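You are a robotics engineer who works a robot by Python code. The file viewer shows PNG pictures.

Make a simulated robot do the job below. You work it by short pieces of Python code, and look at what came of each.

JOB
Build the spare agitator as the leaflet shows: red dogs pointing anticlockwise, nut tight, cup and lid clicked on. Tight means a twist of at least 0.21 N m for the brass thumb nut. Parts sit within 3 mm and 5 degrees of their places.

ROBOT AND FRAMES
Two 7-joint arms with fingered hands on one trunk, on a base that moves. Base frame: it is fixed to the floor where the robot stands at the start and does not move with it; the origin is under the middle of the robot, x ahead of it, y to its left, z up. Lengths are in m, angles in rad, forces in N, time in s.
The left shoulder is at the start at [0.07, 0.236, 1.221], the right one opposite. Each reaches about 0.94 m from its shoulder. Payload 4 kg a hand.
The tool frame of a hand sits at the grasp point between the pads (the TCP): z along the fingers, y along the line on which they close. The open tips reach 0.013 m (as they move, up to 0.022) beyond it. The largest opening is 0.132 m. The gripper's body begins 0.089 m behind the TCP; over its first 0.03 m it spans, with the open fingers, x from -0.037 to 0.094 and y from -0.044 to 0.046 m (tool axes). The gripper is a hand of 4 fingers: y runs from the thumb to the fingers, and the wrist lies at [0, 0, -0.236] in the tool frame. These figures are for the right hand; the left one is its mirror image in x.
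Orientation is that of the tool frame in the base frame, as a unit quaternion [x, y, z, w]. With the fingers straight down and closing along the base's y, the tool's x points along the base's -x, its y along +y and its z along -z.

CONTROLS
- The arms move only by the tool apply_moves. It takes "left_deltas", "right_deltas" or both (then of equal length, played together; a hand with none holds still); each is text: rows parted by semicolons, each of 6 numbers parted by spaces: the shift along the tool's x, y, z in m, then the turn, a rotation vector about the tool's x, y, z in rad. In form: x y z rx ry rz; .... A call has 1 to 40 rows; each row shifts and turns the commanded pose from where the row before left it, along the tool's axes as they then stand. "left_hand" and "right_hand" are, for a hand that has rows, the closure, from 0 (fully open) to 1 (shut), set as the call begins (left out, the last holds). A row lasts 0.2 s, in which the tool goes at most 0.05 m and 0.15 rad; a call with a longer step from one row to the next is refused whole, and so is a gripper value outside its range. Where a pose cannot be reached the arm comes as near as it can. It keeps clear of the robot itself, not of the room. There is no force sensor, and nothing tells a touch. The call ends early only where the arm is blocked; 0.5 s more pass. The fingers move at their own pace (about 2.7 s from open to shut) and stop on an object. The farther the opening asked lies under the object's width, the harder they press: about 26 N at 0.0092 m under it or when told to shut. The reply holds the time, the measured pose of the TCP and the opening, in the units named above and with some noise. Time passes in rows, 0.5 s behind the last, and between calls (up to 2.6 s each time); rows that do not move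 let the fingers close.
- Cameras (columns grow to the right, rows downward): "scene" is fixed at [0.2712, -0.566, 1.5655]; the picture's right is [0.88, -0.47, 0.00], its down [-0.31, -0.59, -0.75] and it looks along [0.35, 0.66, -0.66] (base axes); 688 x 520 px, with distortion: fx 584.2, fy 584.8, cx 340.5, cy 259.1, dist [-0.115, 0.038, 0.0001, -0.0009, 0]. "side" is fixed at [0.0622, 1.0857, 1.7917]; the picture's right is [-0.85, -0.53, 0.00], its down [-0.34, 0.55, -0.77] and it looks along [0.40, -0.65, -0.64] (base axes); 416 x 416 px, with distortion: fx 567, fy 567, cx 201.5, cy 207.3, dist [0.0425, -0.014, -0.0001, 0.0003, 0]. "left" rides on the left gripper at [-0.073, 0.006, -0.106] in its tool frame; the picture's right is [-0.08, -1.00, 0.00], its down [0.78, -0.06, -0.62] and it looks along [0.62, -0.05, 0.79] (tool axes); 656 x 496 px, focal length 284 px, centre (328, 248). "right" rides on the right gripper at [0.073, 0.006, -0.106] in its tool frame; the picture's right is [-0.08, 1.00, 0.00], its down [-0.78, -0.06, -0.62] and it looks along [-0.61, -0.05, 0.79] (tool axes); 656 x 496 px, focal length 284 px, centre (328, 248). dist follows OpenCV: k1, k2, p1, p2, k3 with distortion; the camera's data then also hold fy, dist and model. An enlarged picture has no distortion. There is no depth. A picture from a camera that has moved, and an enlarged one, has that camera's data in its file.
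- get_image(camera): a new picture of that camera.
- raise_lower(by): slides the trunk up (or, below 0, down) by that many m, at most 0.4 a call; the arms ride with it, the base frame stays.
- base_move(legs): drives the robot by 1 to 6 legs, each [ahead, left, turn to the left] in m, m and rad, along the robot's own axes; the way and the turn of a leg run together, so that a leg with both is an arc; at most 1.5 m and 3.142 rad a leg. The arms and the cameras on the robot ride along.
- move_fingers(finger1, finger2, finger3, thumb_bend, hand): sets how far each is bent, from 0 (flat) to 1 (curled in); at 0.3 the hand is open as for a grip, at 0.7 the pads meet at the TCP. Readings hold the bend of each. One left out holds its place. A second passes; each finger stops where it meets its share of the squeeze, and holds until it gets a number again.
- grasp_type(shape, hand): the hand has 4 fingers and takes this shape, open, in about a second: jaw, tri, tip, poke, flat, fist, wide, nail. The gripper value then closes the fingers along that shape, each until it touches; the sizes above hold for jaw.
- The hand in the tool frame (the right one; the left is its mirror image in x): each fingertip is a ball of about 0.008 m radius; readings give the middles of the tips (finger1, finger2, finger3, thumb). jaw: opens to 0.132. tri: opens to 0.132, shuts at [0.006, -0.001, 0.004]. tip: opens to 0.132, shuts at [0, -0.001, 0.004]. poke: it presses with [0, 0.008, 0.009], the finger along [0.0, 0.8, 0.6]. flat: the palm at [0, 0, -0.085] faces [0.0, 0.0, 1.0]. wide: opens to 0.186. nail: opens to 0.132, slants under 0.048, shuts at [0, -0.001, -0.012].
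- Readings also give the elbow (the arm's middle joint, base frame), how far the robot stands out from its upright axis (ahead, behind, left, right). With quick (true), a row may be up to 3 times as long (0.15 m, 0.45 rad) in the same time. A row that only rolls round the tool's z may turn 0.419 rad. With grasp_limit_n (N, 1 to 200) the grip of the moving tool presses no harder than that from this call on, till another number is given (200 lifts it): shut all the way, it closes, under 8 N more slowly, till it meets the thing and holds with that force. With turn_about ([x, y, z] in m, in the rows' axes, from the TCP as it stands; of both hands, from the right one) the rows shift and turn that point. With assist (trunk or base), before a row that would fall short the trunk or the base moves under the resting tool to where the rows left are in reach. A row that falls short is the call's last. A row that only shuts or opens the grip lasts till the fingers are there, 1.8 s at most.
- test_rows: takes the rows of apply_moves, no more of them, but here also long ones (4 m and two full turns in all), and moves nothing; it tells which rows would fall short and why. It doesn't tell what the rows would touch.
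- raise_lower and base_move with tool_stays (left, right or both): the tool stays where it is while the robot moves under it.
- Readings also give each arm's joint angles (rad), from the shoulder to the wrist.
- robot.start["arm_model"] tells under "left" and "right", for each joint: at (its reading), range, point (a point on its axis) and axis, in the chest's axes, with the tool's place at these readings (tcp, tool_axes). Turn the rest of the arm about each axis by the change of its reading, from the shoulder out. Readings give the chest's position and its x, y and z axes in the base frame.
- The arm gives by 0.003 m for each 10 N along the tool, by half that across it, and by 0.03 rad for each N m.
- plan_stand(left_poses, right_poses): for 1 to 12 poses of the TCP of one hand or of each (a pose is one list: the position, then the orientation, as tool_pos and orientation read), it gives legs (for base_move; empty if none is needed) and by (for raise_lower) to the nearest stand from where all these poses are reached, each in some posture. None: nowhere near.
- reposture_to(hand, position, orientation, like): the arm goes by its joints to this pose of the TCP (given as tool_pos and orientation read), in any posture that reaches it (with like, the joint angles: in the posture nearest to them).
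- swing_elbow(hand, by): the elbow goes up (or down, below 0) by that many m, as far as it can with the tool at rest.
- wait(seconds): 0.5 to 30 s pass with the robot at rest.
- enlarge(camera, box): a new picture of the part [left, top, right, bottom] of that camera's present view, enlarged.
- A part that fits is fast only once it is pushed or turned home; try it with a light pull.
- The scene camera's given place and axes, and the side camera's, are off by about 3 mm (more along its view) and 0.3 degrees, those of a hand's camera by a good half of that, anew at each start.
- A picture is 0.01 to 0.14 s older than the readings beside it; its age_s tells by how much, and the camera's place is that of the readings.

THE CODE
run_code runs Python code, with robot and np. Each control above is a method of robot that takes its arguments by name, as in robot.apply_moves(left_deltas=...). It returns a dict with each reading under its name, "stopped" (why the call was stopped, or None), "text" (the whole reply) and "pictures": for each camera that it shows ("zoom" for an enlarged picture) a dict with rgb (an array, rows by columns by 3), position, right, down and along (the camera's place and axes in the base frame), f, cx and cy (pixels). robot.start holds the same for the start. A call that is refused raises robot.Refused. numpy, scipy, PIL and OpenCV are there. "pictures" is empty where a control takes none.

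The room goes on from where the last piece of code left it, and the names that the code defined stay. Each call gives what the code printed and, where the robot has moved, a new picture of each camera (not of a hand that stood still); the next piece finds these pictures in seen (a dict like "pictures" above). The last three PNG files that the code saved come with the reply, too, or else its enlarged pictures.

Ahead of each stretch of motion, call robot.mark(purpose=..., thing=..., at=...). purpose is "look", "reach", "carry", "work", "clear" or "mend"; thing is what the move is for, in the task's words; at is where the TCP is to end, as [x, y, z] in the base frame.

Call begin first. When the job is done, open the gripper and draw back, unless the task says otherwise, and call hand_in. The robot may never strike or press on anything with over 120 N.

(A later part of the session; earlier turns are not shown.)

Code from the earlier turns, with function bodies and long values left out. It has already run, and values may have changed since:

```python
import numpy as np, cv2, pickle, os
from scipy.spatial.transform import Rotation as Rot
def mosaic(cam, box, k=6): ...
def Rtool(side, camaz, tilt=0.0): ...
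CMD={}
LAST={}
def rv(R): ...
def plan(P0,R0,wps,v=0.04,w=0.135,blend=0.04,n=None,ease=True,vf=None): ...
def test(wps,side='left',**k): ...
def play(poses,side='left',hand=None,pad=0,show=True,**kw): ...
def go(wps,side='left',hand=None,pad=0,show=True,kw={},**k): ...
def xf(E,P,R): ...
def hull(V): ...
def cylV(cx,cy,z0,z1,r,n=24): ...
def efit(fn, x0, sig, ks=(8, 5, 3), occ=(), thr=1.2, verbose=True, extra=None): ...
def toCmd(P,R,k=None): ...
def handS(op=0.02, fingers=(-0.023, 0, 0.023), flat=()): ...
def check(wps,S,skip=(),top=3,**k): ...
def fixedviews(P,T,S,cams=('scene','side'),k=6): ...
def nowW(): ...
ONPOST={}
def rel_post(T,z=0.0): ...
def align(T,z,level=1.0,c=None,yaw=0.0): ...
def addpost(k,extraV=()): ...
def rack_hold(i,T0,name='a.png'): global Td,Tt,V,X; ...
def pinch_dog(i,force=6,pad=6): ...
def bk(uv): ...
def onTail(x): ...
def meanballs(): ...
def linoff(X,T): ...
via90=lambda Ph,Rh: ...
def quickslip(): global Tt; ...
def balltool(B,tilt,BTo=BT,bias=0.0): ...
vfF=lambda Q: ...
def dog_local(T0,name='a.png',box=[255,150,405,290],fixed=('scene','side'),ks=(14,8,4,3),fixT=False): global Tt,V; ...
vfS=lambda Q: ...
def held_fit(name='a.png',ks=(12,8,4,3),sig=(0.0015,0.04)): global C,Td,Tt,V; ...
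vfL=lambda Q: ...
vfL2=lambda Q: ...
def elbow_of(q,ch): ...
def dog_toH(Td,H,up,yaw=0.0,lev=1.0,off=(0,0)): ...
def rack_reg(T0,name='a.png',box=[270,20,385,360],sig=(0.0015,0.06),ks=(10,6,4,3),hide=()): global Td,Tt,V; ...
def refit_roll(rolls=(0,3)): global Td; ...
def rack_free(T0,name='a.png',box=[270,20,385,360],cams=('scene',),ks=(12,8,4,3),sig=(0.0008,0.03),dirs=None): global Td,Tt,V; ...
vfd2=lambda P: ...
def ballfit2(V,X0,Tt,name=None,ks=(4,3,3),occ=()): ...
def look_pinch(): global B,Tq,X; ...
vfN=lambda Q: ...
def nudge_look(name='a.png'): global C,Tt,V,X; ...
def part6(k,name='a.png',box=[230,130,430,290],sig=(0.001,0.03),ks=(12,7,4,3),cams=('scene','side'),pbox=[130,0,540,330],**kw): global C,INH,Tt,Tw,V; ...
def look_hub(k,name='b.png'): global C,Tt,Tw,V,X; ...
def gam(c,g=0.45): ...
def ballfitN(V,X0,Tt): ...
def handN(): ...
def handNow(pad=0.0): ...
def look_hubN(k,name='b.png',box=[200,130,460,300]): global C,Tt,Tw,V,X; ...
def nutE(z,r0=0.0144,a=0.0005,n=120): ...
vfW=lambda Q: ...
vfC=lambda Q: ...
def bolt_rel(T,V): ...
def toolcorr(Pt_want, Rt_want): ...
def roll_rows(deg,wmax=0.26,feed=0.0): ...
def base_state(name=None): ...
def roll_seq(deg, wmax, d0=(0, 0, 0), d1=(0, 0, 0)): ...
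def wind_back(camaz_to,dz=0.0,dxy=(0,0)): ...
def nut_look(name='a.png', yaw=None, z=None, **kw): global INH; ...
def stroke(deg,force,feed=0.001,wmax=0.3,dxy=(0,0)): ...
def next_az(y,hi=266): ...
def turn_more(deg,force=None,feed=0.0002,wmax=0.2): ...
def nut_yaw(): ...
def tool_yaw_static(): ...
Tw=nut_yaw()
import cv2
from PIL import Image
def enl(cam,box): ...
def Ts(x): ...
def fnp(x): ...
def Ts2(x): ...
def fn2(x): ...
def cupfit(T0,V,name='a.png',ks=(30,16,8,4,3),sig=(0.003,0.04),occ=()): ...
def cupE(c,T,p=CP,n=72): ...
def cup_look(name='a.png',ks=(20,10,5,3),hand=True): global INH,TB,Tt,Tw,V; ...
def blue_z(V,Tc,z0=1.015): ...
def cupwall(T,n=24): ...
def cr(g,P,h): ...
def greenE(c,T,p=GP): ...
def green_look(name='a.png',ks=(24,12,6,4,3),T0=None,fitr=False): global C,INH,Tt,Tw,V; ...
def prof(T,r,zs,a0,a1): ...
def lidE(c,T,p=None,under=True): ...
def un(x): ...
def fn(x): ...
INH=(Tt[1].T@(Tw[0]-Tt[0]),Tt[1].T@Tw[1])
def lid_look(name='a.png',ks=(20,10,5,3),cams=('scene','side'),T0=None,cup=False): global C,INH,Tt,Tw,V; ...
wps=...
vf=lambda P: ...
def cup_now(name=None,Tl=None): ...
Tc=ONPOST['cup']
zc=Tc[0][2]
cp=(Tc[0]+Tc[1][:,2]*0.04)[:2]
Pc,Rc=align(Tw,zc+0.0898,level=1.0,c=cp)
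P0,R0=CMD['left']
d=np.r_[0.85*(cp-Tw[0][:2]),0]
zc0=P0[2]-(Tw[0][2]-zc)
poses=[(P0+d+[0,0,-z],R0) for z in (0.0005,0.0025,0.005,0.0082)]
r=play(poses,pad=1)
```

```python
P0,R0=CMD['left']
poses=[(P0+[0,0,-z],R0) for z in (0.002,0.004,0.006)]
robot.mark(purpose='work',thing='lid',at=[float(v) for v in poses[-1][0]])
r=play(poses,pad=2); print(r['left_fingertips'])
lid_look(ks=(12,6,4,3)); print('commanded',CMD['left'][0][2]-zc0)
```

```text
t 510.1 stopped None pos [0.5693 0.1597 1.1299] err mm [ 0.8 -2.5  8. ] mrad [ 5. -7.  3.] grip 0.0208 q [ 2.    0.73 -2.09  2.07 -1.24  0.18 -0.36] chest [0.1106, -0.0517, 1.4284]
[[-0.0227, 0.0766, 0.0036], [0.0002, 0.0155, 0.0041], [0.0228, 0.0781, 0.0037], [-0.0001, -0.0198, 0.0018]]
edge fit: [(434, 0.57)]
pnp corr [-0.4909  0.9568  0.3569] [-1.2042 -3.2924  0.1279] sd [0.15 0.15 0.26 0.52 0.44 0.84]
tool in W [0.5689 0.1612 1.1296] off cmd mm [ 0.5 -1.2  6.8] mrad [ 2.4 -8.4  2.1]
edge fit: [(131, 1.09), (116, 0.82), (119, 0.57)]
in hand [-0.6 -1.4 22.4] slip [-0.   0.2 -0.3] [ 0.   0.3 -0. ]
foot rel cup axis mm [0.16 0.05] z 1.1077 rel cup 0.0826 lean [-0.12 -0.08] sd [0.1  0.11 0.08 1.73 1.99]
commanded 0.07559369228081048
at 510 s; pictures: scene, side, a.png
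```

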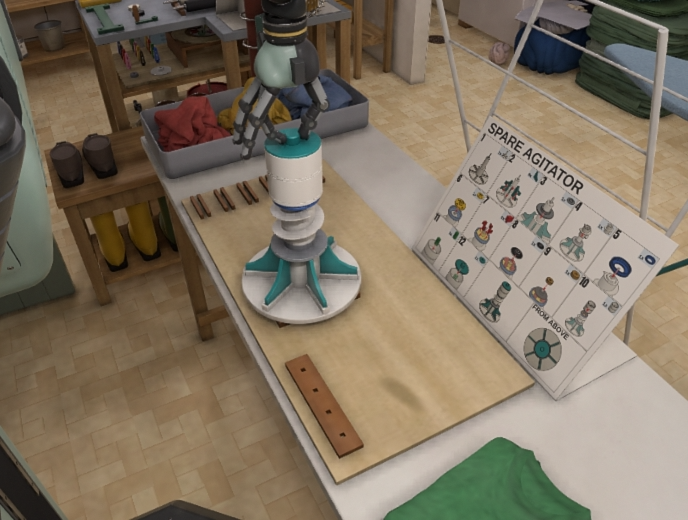

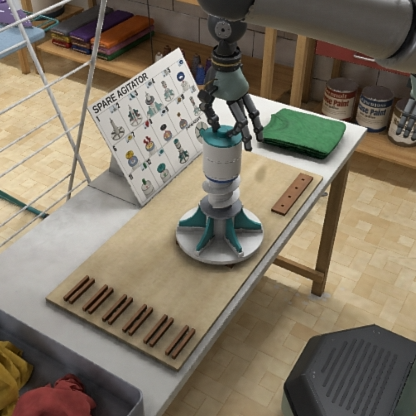

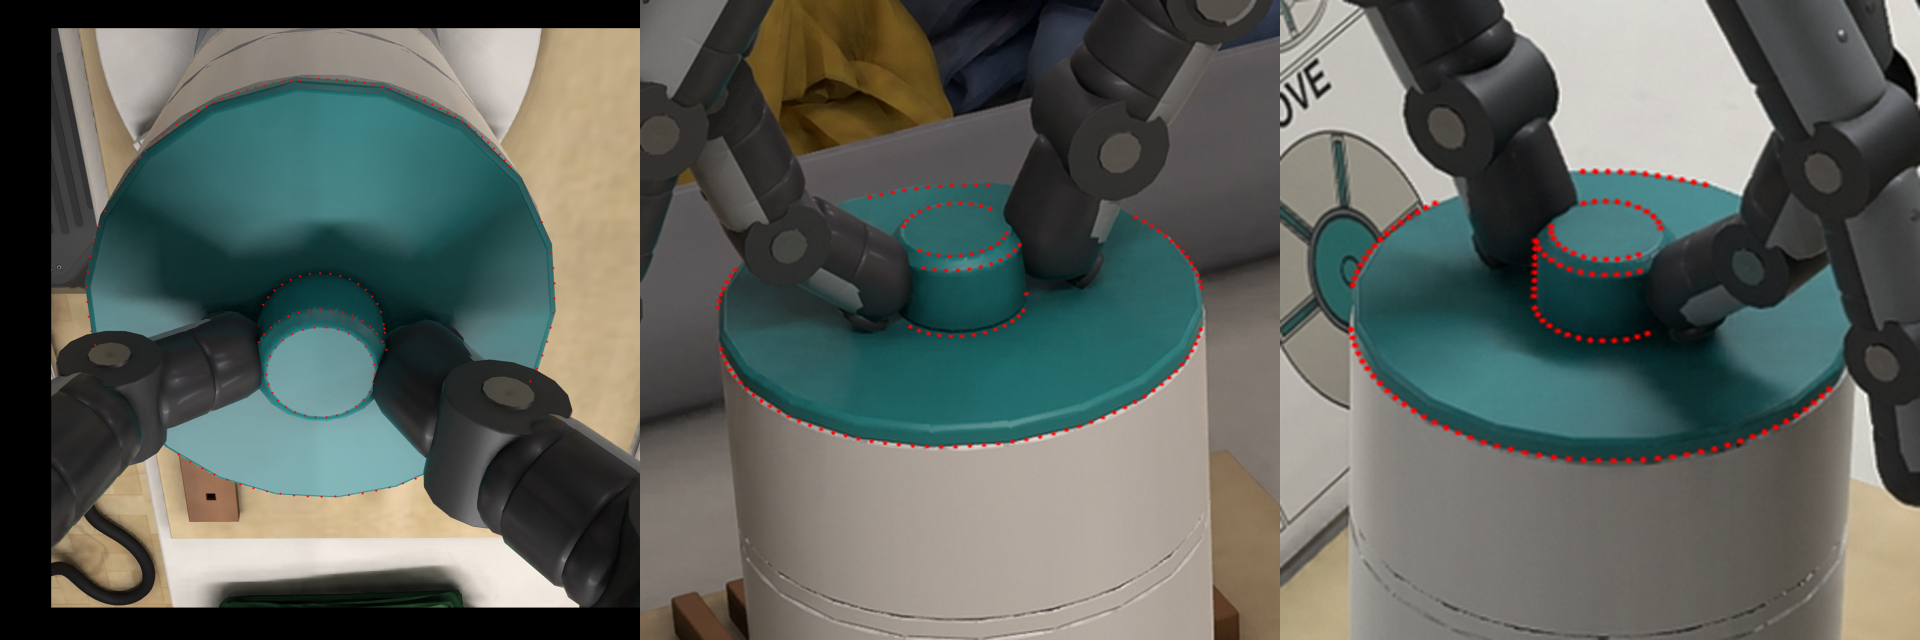

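```python
P0,R0=CMD['left']
poses=[(P0+[0,0,z],R0) for z in (0.004,0.0075,0.0098)]
robot.mark(purpose='work',thing='lid',at=[float(v) for v in poses[-1][0]])
r=play(poses,pad=2); print(r['left_fingertips'])
lid_look(ks=(12,6,4,3)); print('commanded',CMD['left'][0][2]-zc0)
Tc2=cup_now(None,Tl=Tw); print('lid foot over cup foot',Tw[0][2]-Tc2[0][2])
```

```text
t 511.2 stopped None pos [0.5682 0.1612 1.1315] err mm [-0.3 -1.  -0.2] mrad [ 7. -0.  3.] grip 0.0202 q [ 2.02  0.72 -2.1   2.08 -1.23  0.19 -0.36] chest [0.1128, -0.0511, 1.4267]
[[-0.0227, 0.0766, 0.0036], [0.0001, 0.0153, 0.0052], [0.0228, 0.0781, 0.0037], [0.0001, -0.0198, 0.0029]]
edge fit: [(396, 0.65)]
pnp corr [-0.0417 -0.3418 -1.0811] [ 1.5861 -3.1015 -0.8489] sd [0.18 0.19 0.3  0.63 0.51 0.92]
tool in W [0.5684 0.1614 1.1312] off cmd mm [ 0.  -1.  -1.4] mrad [ 6.4 -3.4  1.1]
edge fit: [(137, 1.22), (118, 0.83), (123, 0.58)]
in hand [-0.5 -1.8 23.2] slip [ 0.1 -0.4  0.8] [-0.3 -0.5  0. ]
foot rel cup axis mm [0.4  0.67] z 1.1085 rel cup 0.0834 lean [-0.37  0.03] sd [0.1  0.11 0.08 1.74 2.06]
commanded 0.08539369228081051
edge fit: [(81, 0.29), (79, 0.41)]
axis at its foot rel post mm [0.4  0.79] z 1.0259 lean deg (x,y) [-0.08  0.28] yaw 0.0 sd [0.15 0.23 0.13 5.45 3.33]
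ring foot 1.0158 overlap 0.006
lid foot over cup foot 0.08262225360611075
at 511 s; pictures: scene, side, a.png
```

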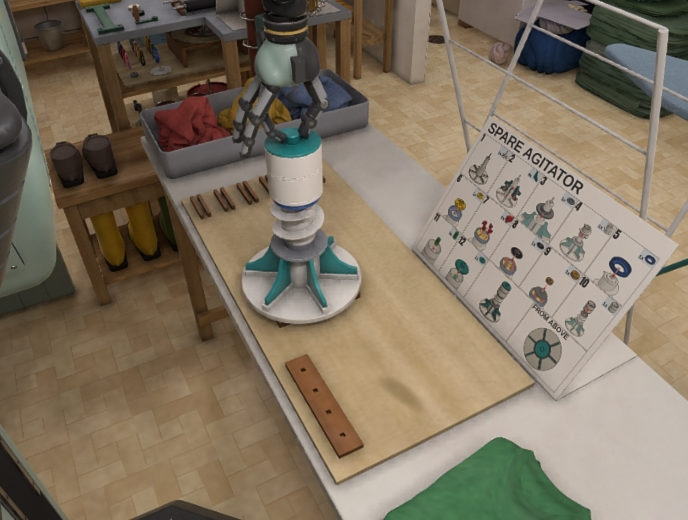

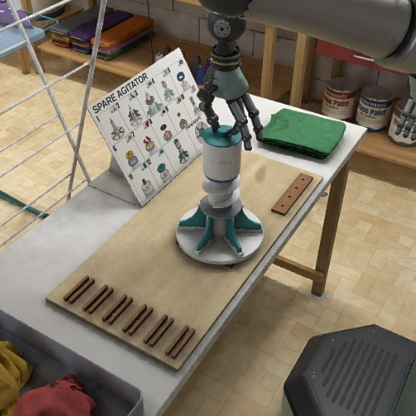

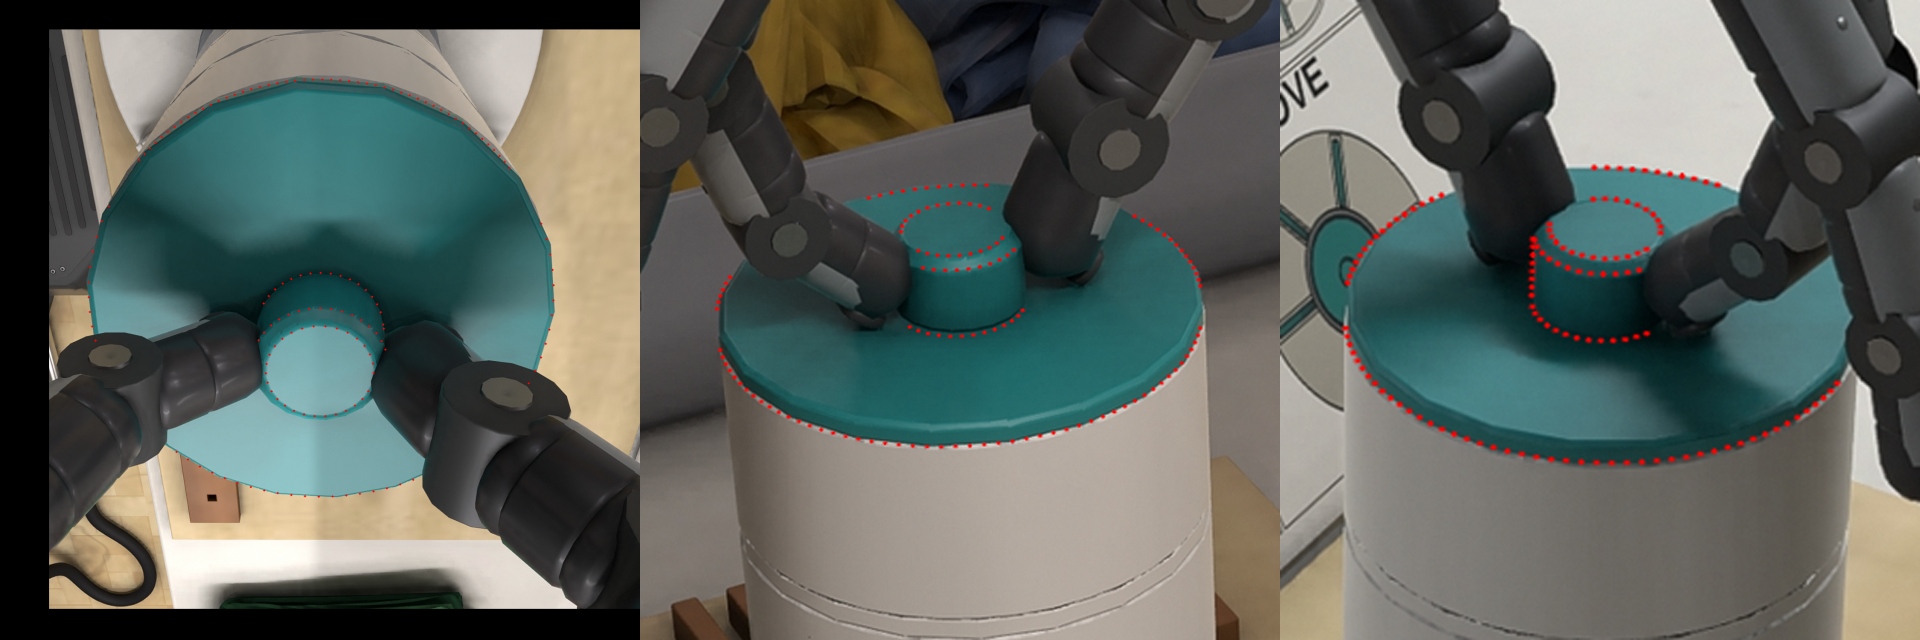

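```python
ONPOST['lid']=(np.r_[cp,zc+0.0826],np.eye(3)); addpost('lid')
Pn,Rn=nowW(); R=Rtool('left',85,0)
wps=[toCmd(np.r_[Pn[:2],1.175],R)+(0.02,), toCmd(np.array([0.50,0.39,1.17]),R)]
ps=plan(*CMD['left'],wps); print(np.array([p[0] for p in ps]).round(3))
check(wps,handS(0.132,fingers=(0,),flat=(-0.023,0.023)),top=3)
r=test(wps)
```

```text
[[0.568 0.162 1.146]
 [0.565 0.172 1.172]
 [0.554 0.208 1.173]
 [0.543 0.244 1.172]
 [0.533 0.281 1.171]
 [0.522 0.317 1.171]
 [0.511 0.353 1.17 ]
 [0.503 0.38  1.169]
 [0.5   0.39  1.169]]
clear
   (15.1, 'set35', 'row', 0, [0.0, -0.075, 0.004, 0.01])
   (15.8, 'set56', 'row', 0, [0.0, -0.075, 0.004, 0.01])
   (17.4, 'set34', 'row', 0, [0.0, -0.075, 0.004, 0.01])
9 rows; left hand would fall short: row 8, 9 (row 8: joint 3, 5 at its end (1 is at the shoulder); short by 0.007 m and 0.0 rad; another posture of the arm reaches the last pose; with assist the robot looks for a place from which the rows are in reach)
left fingertips at the last pose, as now bent (base frame): [[0.424, 0.417, 1.168], [0.484, 0.389, 1.166], [0.42, 0.371, 1.167], [0.519, 0.386, 1.168]]
at 511 s; pictures: scene, side
```

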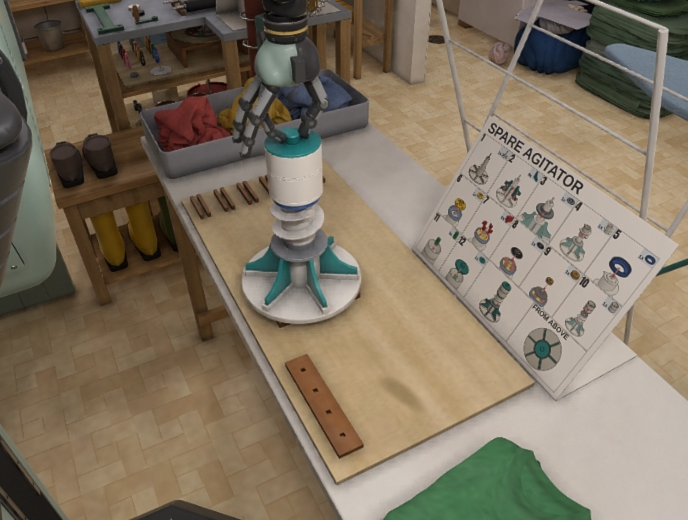

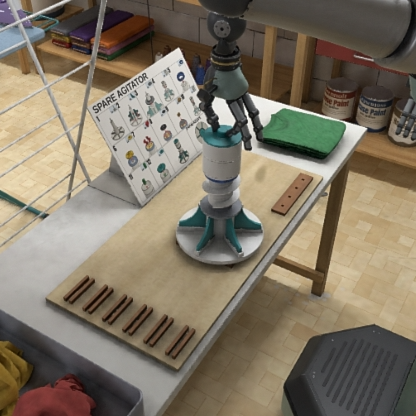

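```python
wps=[toCmd(np.r_[Pn[:2],1.175],R)+(0.02,), toCmd(np.array([0.565,0.29,1.17]),R)+(0.05,), toCmd(np.array([0.55,0.45,1.11]),R)]
check(wps,handS(0.132,fingers=(0,),flat=(-0.023,0.023)),top=2)
r=test(wps); assert 'every row is in reach' in r['text']
P0,R0=CMD['left']
robot.mark(purpose='clear',thing='lid',at=[0.55,0.45,1.11])
r=play([(P0+[0,0,-0.0026],R0)])
ps=[CMD['left']]*3+plan(*CMD['left'],wps)
r=play(ps,hand=0.0,grasp_limit_n=200,pad=1); print(r['left_grip_width'])
```

```text
clear
   (15.1, 'set35', 'row', 0, [0.0, -0.075, 0.004, 0.01])
   (15.8, 'set56', 'row', 0, [0.0, -0.075, 0.004, 0.01])
11 rows; every row is in reach
left fingertips at the last pose, as now bent (base frame): [[0.474, 0.477, 1.109], [0.534, 0.449, 1.107], [0.469, 0.432, 1.108], [0.569, 0.447, 1.109]]
t 511.7 stopped None pos [0.5679 0.1601 1.1316] err mm [-0.6 -2.1  2.5] mrad [ 7. -0.  3.] grip 0.02 q [ 2.02  0.72 -2.1   2.08 -1.23  0.19 -0.36] chest [0.1123, -0.0512, 1.4269]
t 518.1 stopped None pos [0.5486 0.4469 1.1108] err mm [-1.3 -2.9  1.7] mrad [6. 1. 3.] grip 0.1311 q [ 2.23  1.32 -2.37  1.8  -1.39  0.11 -1.23] chest [0.1119, -0.0496, 1.426]
0.1311
at 518 s; pictures: scene, left, side
```

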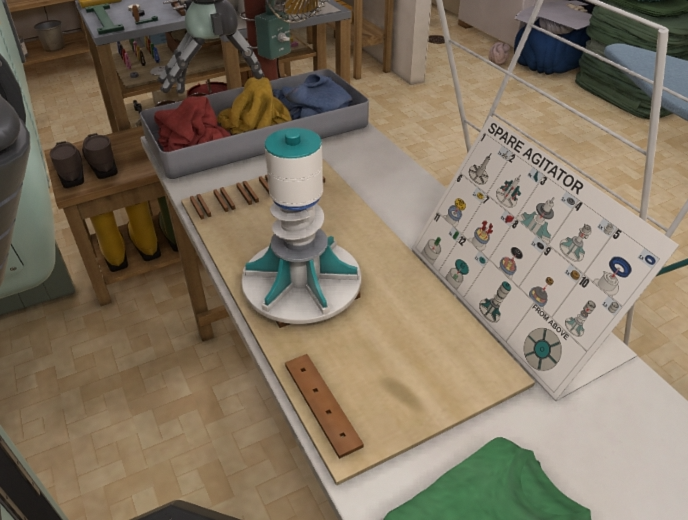

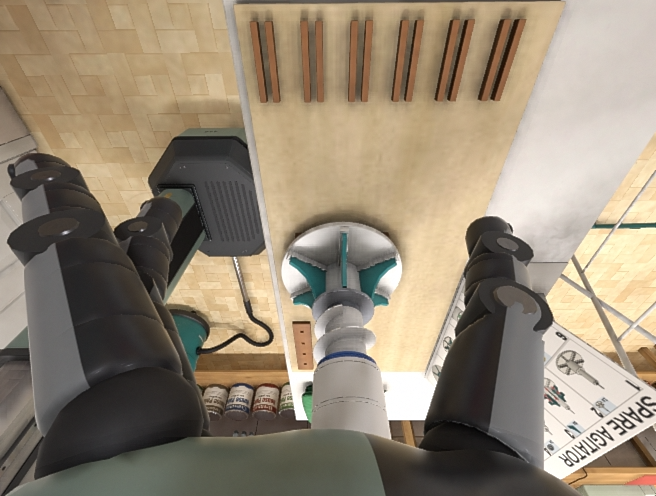

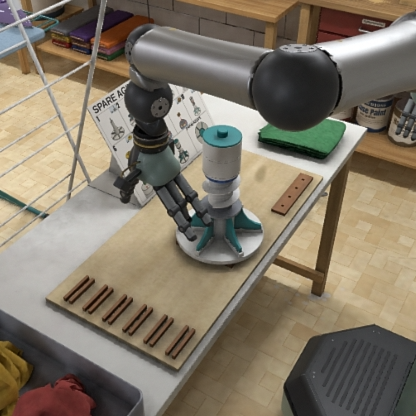

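```python
Tc=cup_now(None,Tl=ONPOST['lid'])
Tn=nowW(); Vl=fixedviews(ONPOST['lid'][0]+[0,0,0.005],Tn,handNow()); T0=ONPOST['lid']
ok=[hull(xf(cylV(0,0,0.009,0.0232,0.0112),*T0))]
TT=lambda x:(T0[0]+x[:3],Rot.from_rotvec(np.r_[x[3:5],0]).as_matrix())
x=efit(lambda x:[(c,lidE(c,TT(x))) for c in Vl],np.zeros(5),[0.001]*3+[0.02]*2,(10,6,4,3),ok); Tl=TT(x)
print('lid rel cup',((Tl[0]-Tc[0])*1000).round(2),'lean',np.degrees(Tl[1][:2,2]).round(2))
base_state()
print('right grip',LAST['right_grip_width'],LAST['right_tool_pos'])
a=mosaic('scene',[225,115,385,335],k=4)['rgb']; b=mosaic('side',[160,115,285,275],k=5)['rgb']
Image.fromarray(np.hstack([cv2.resize(i,(int(i.shape[1]*1000/i.shape[0]),1000),interpolation=cv2.INTER_AREA) for i in (a,b)])).save('a.png')
```

```text
edge fit: [(81, 0.27), (81, 0.44)]
axis at its foot rel post mm [0.52 0.53] z 1.0252 lean deg (x,y) [0.03 0.19] yaw 0.0 sd [0.14 0.22 0.13 5.35 3.26]
ring foot 1.0151 overlap 0.0059
edge fit: [(163, 0.64), (178, 0.54)]
lid rel cup [ 0.03  0.37 82.62] lean [-0.27 -0.06]
edge fit: [(176, 0.34), (149, 0.47)]
base shift mm [-0.04  0.03] turn deg 0.06
right grip 0.1318 [0.2888, -0.51, 0.8907]
at 518 s; pictures: a.png
```

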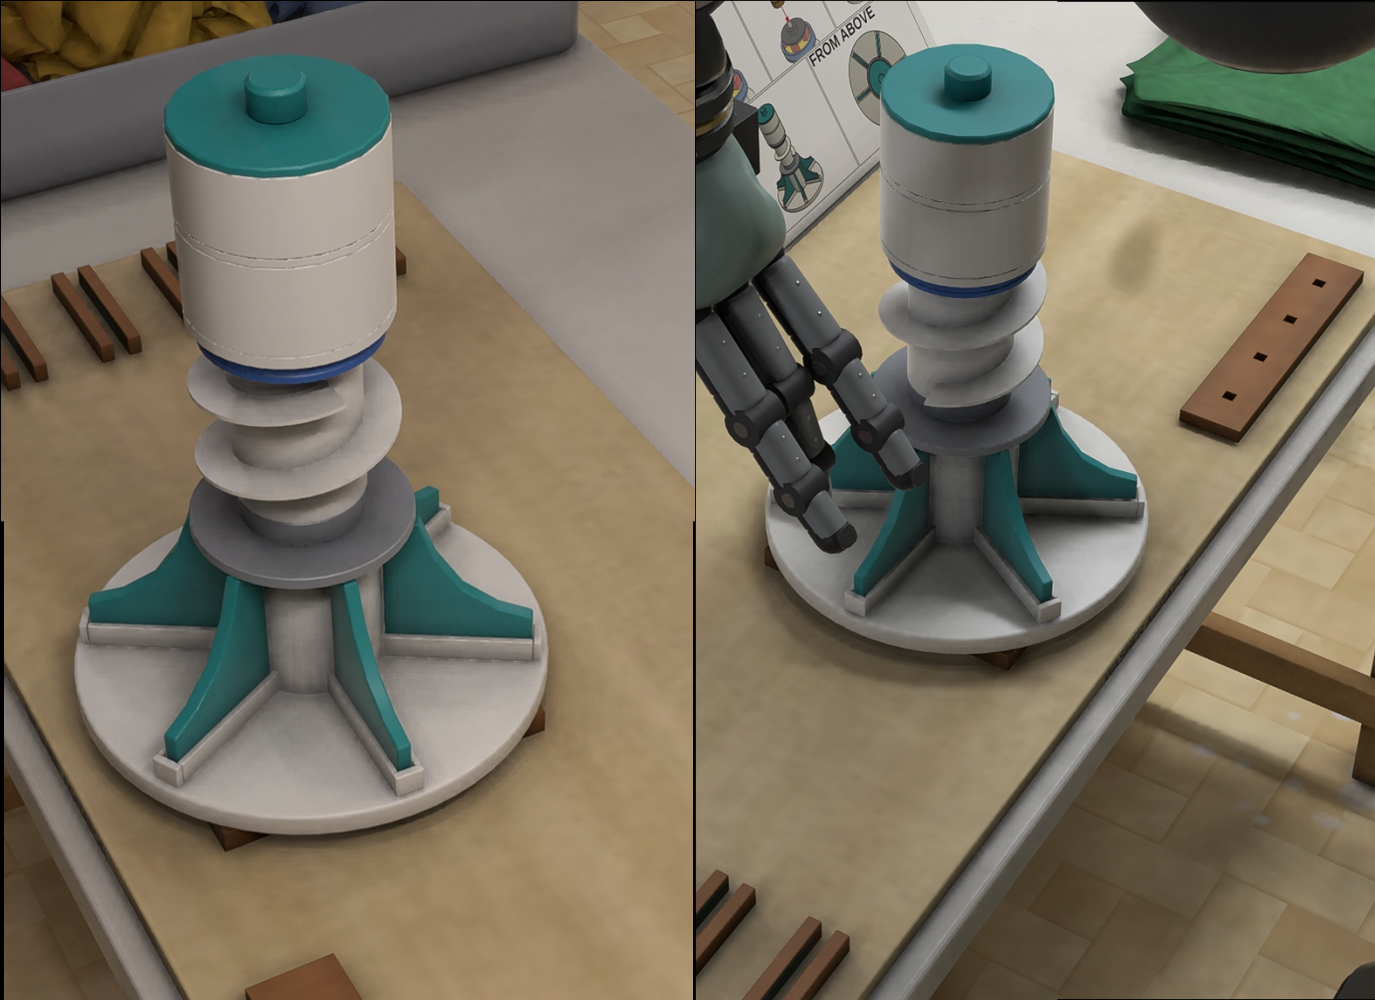

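Request:
hand_in()

```text
Handed in.
```

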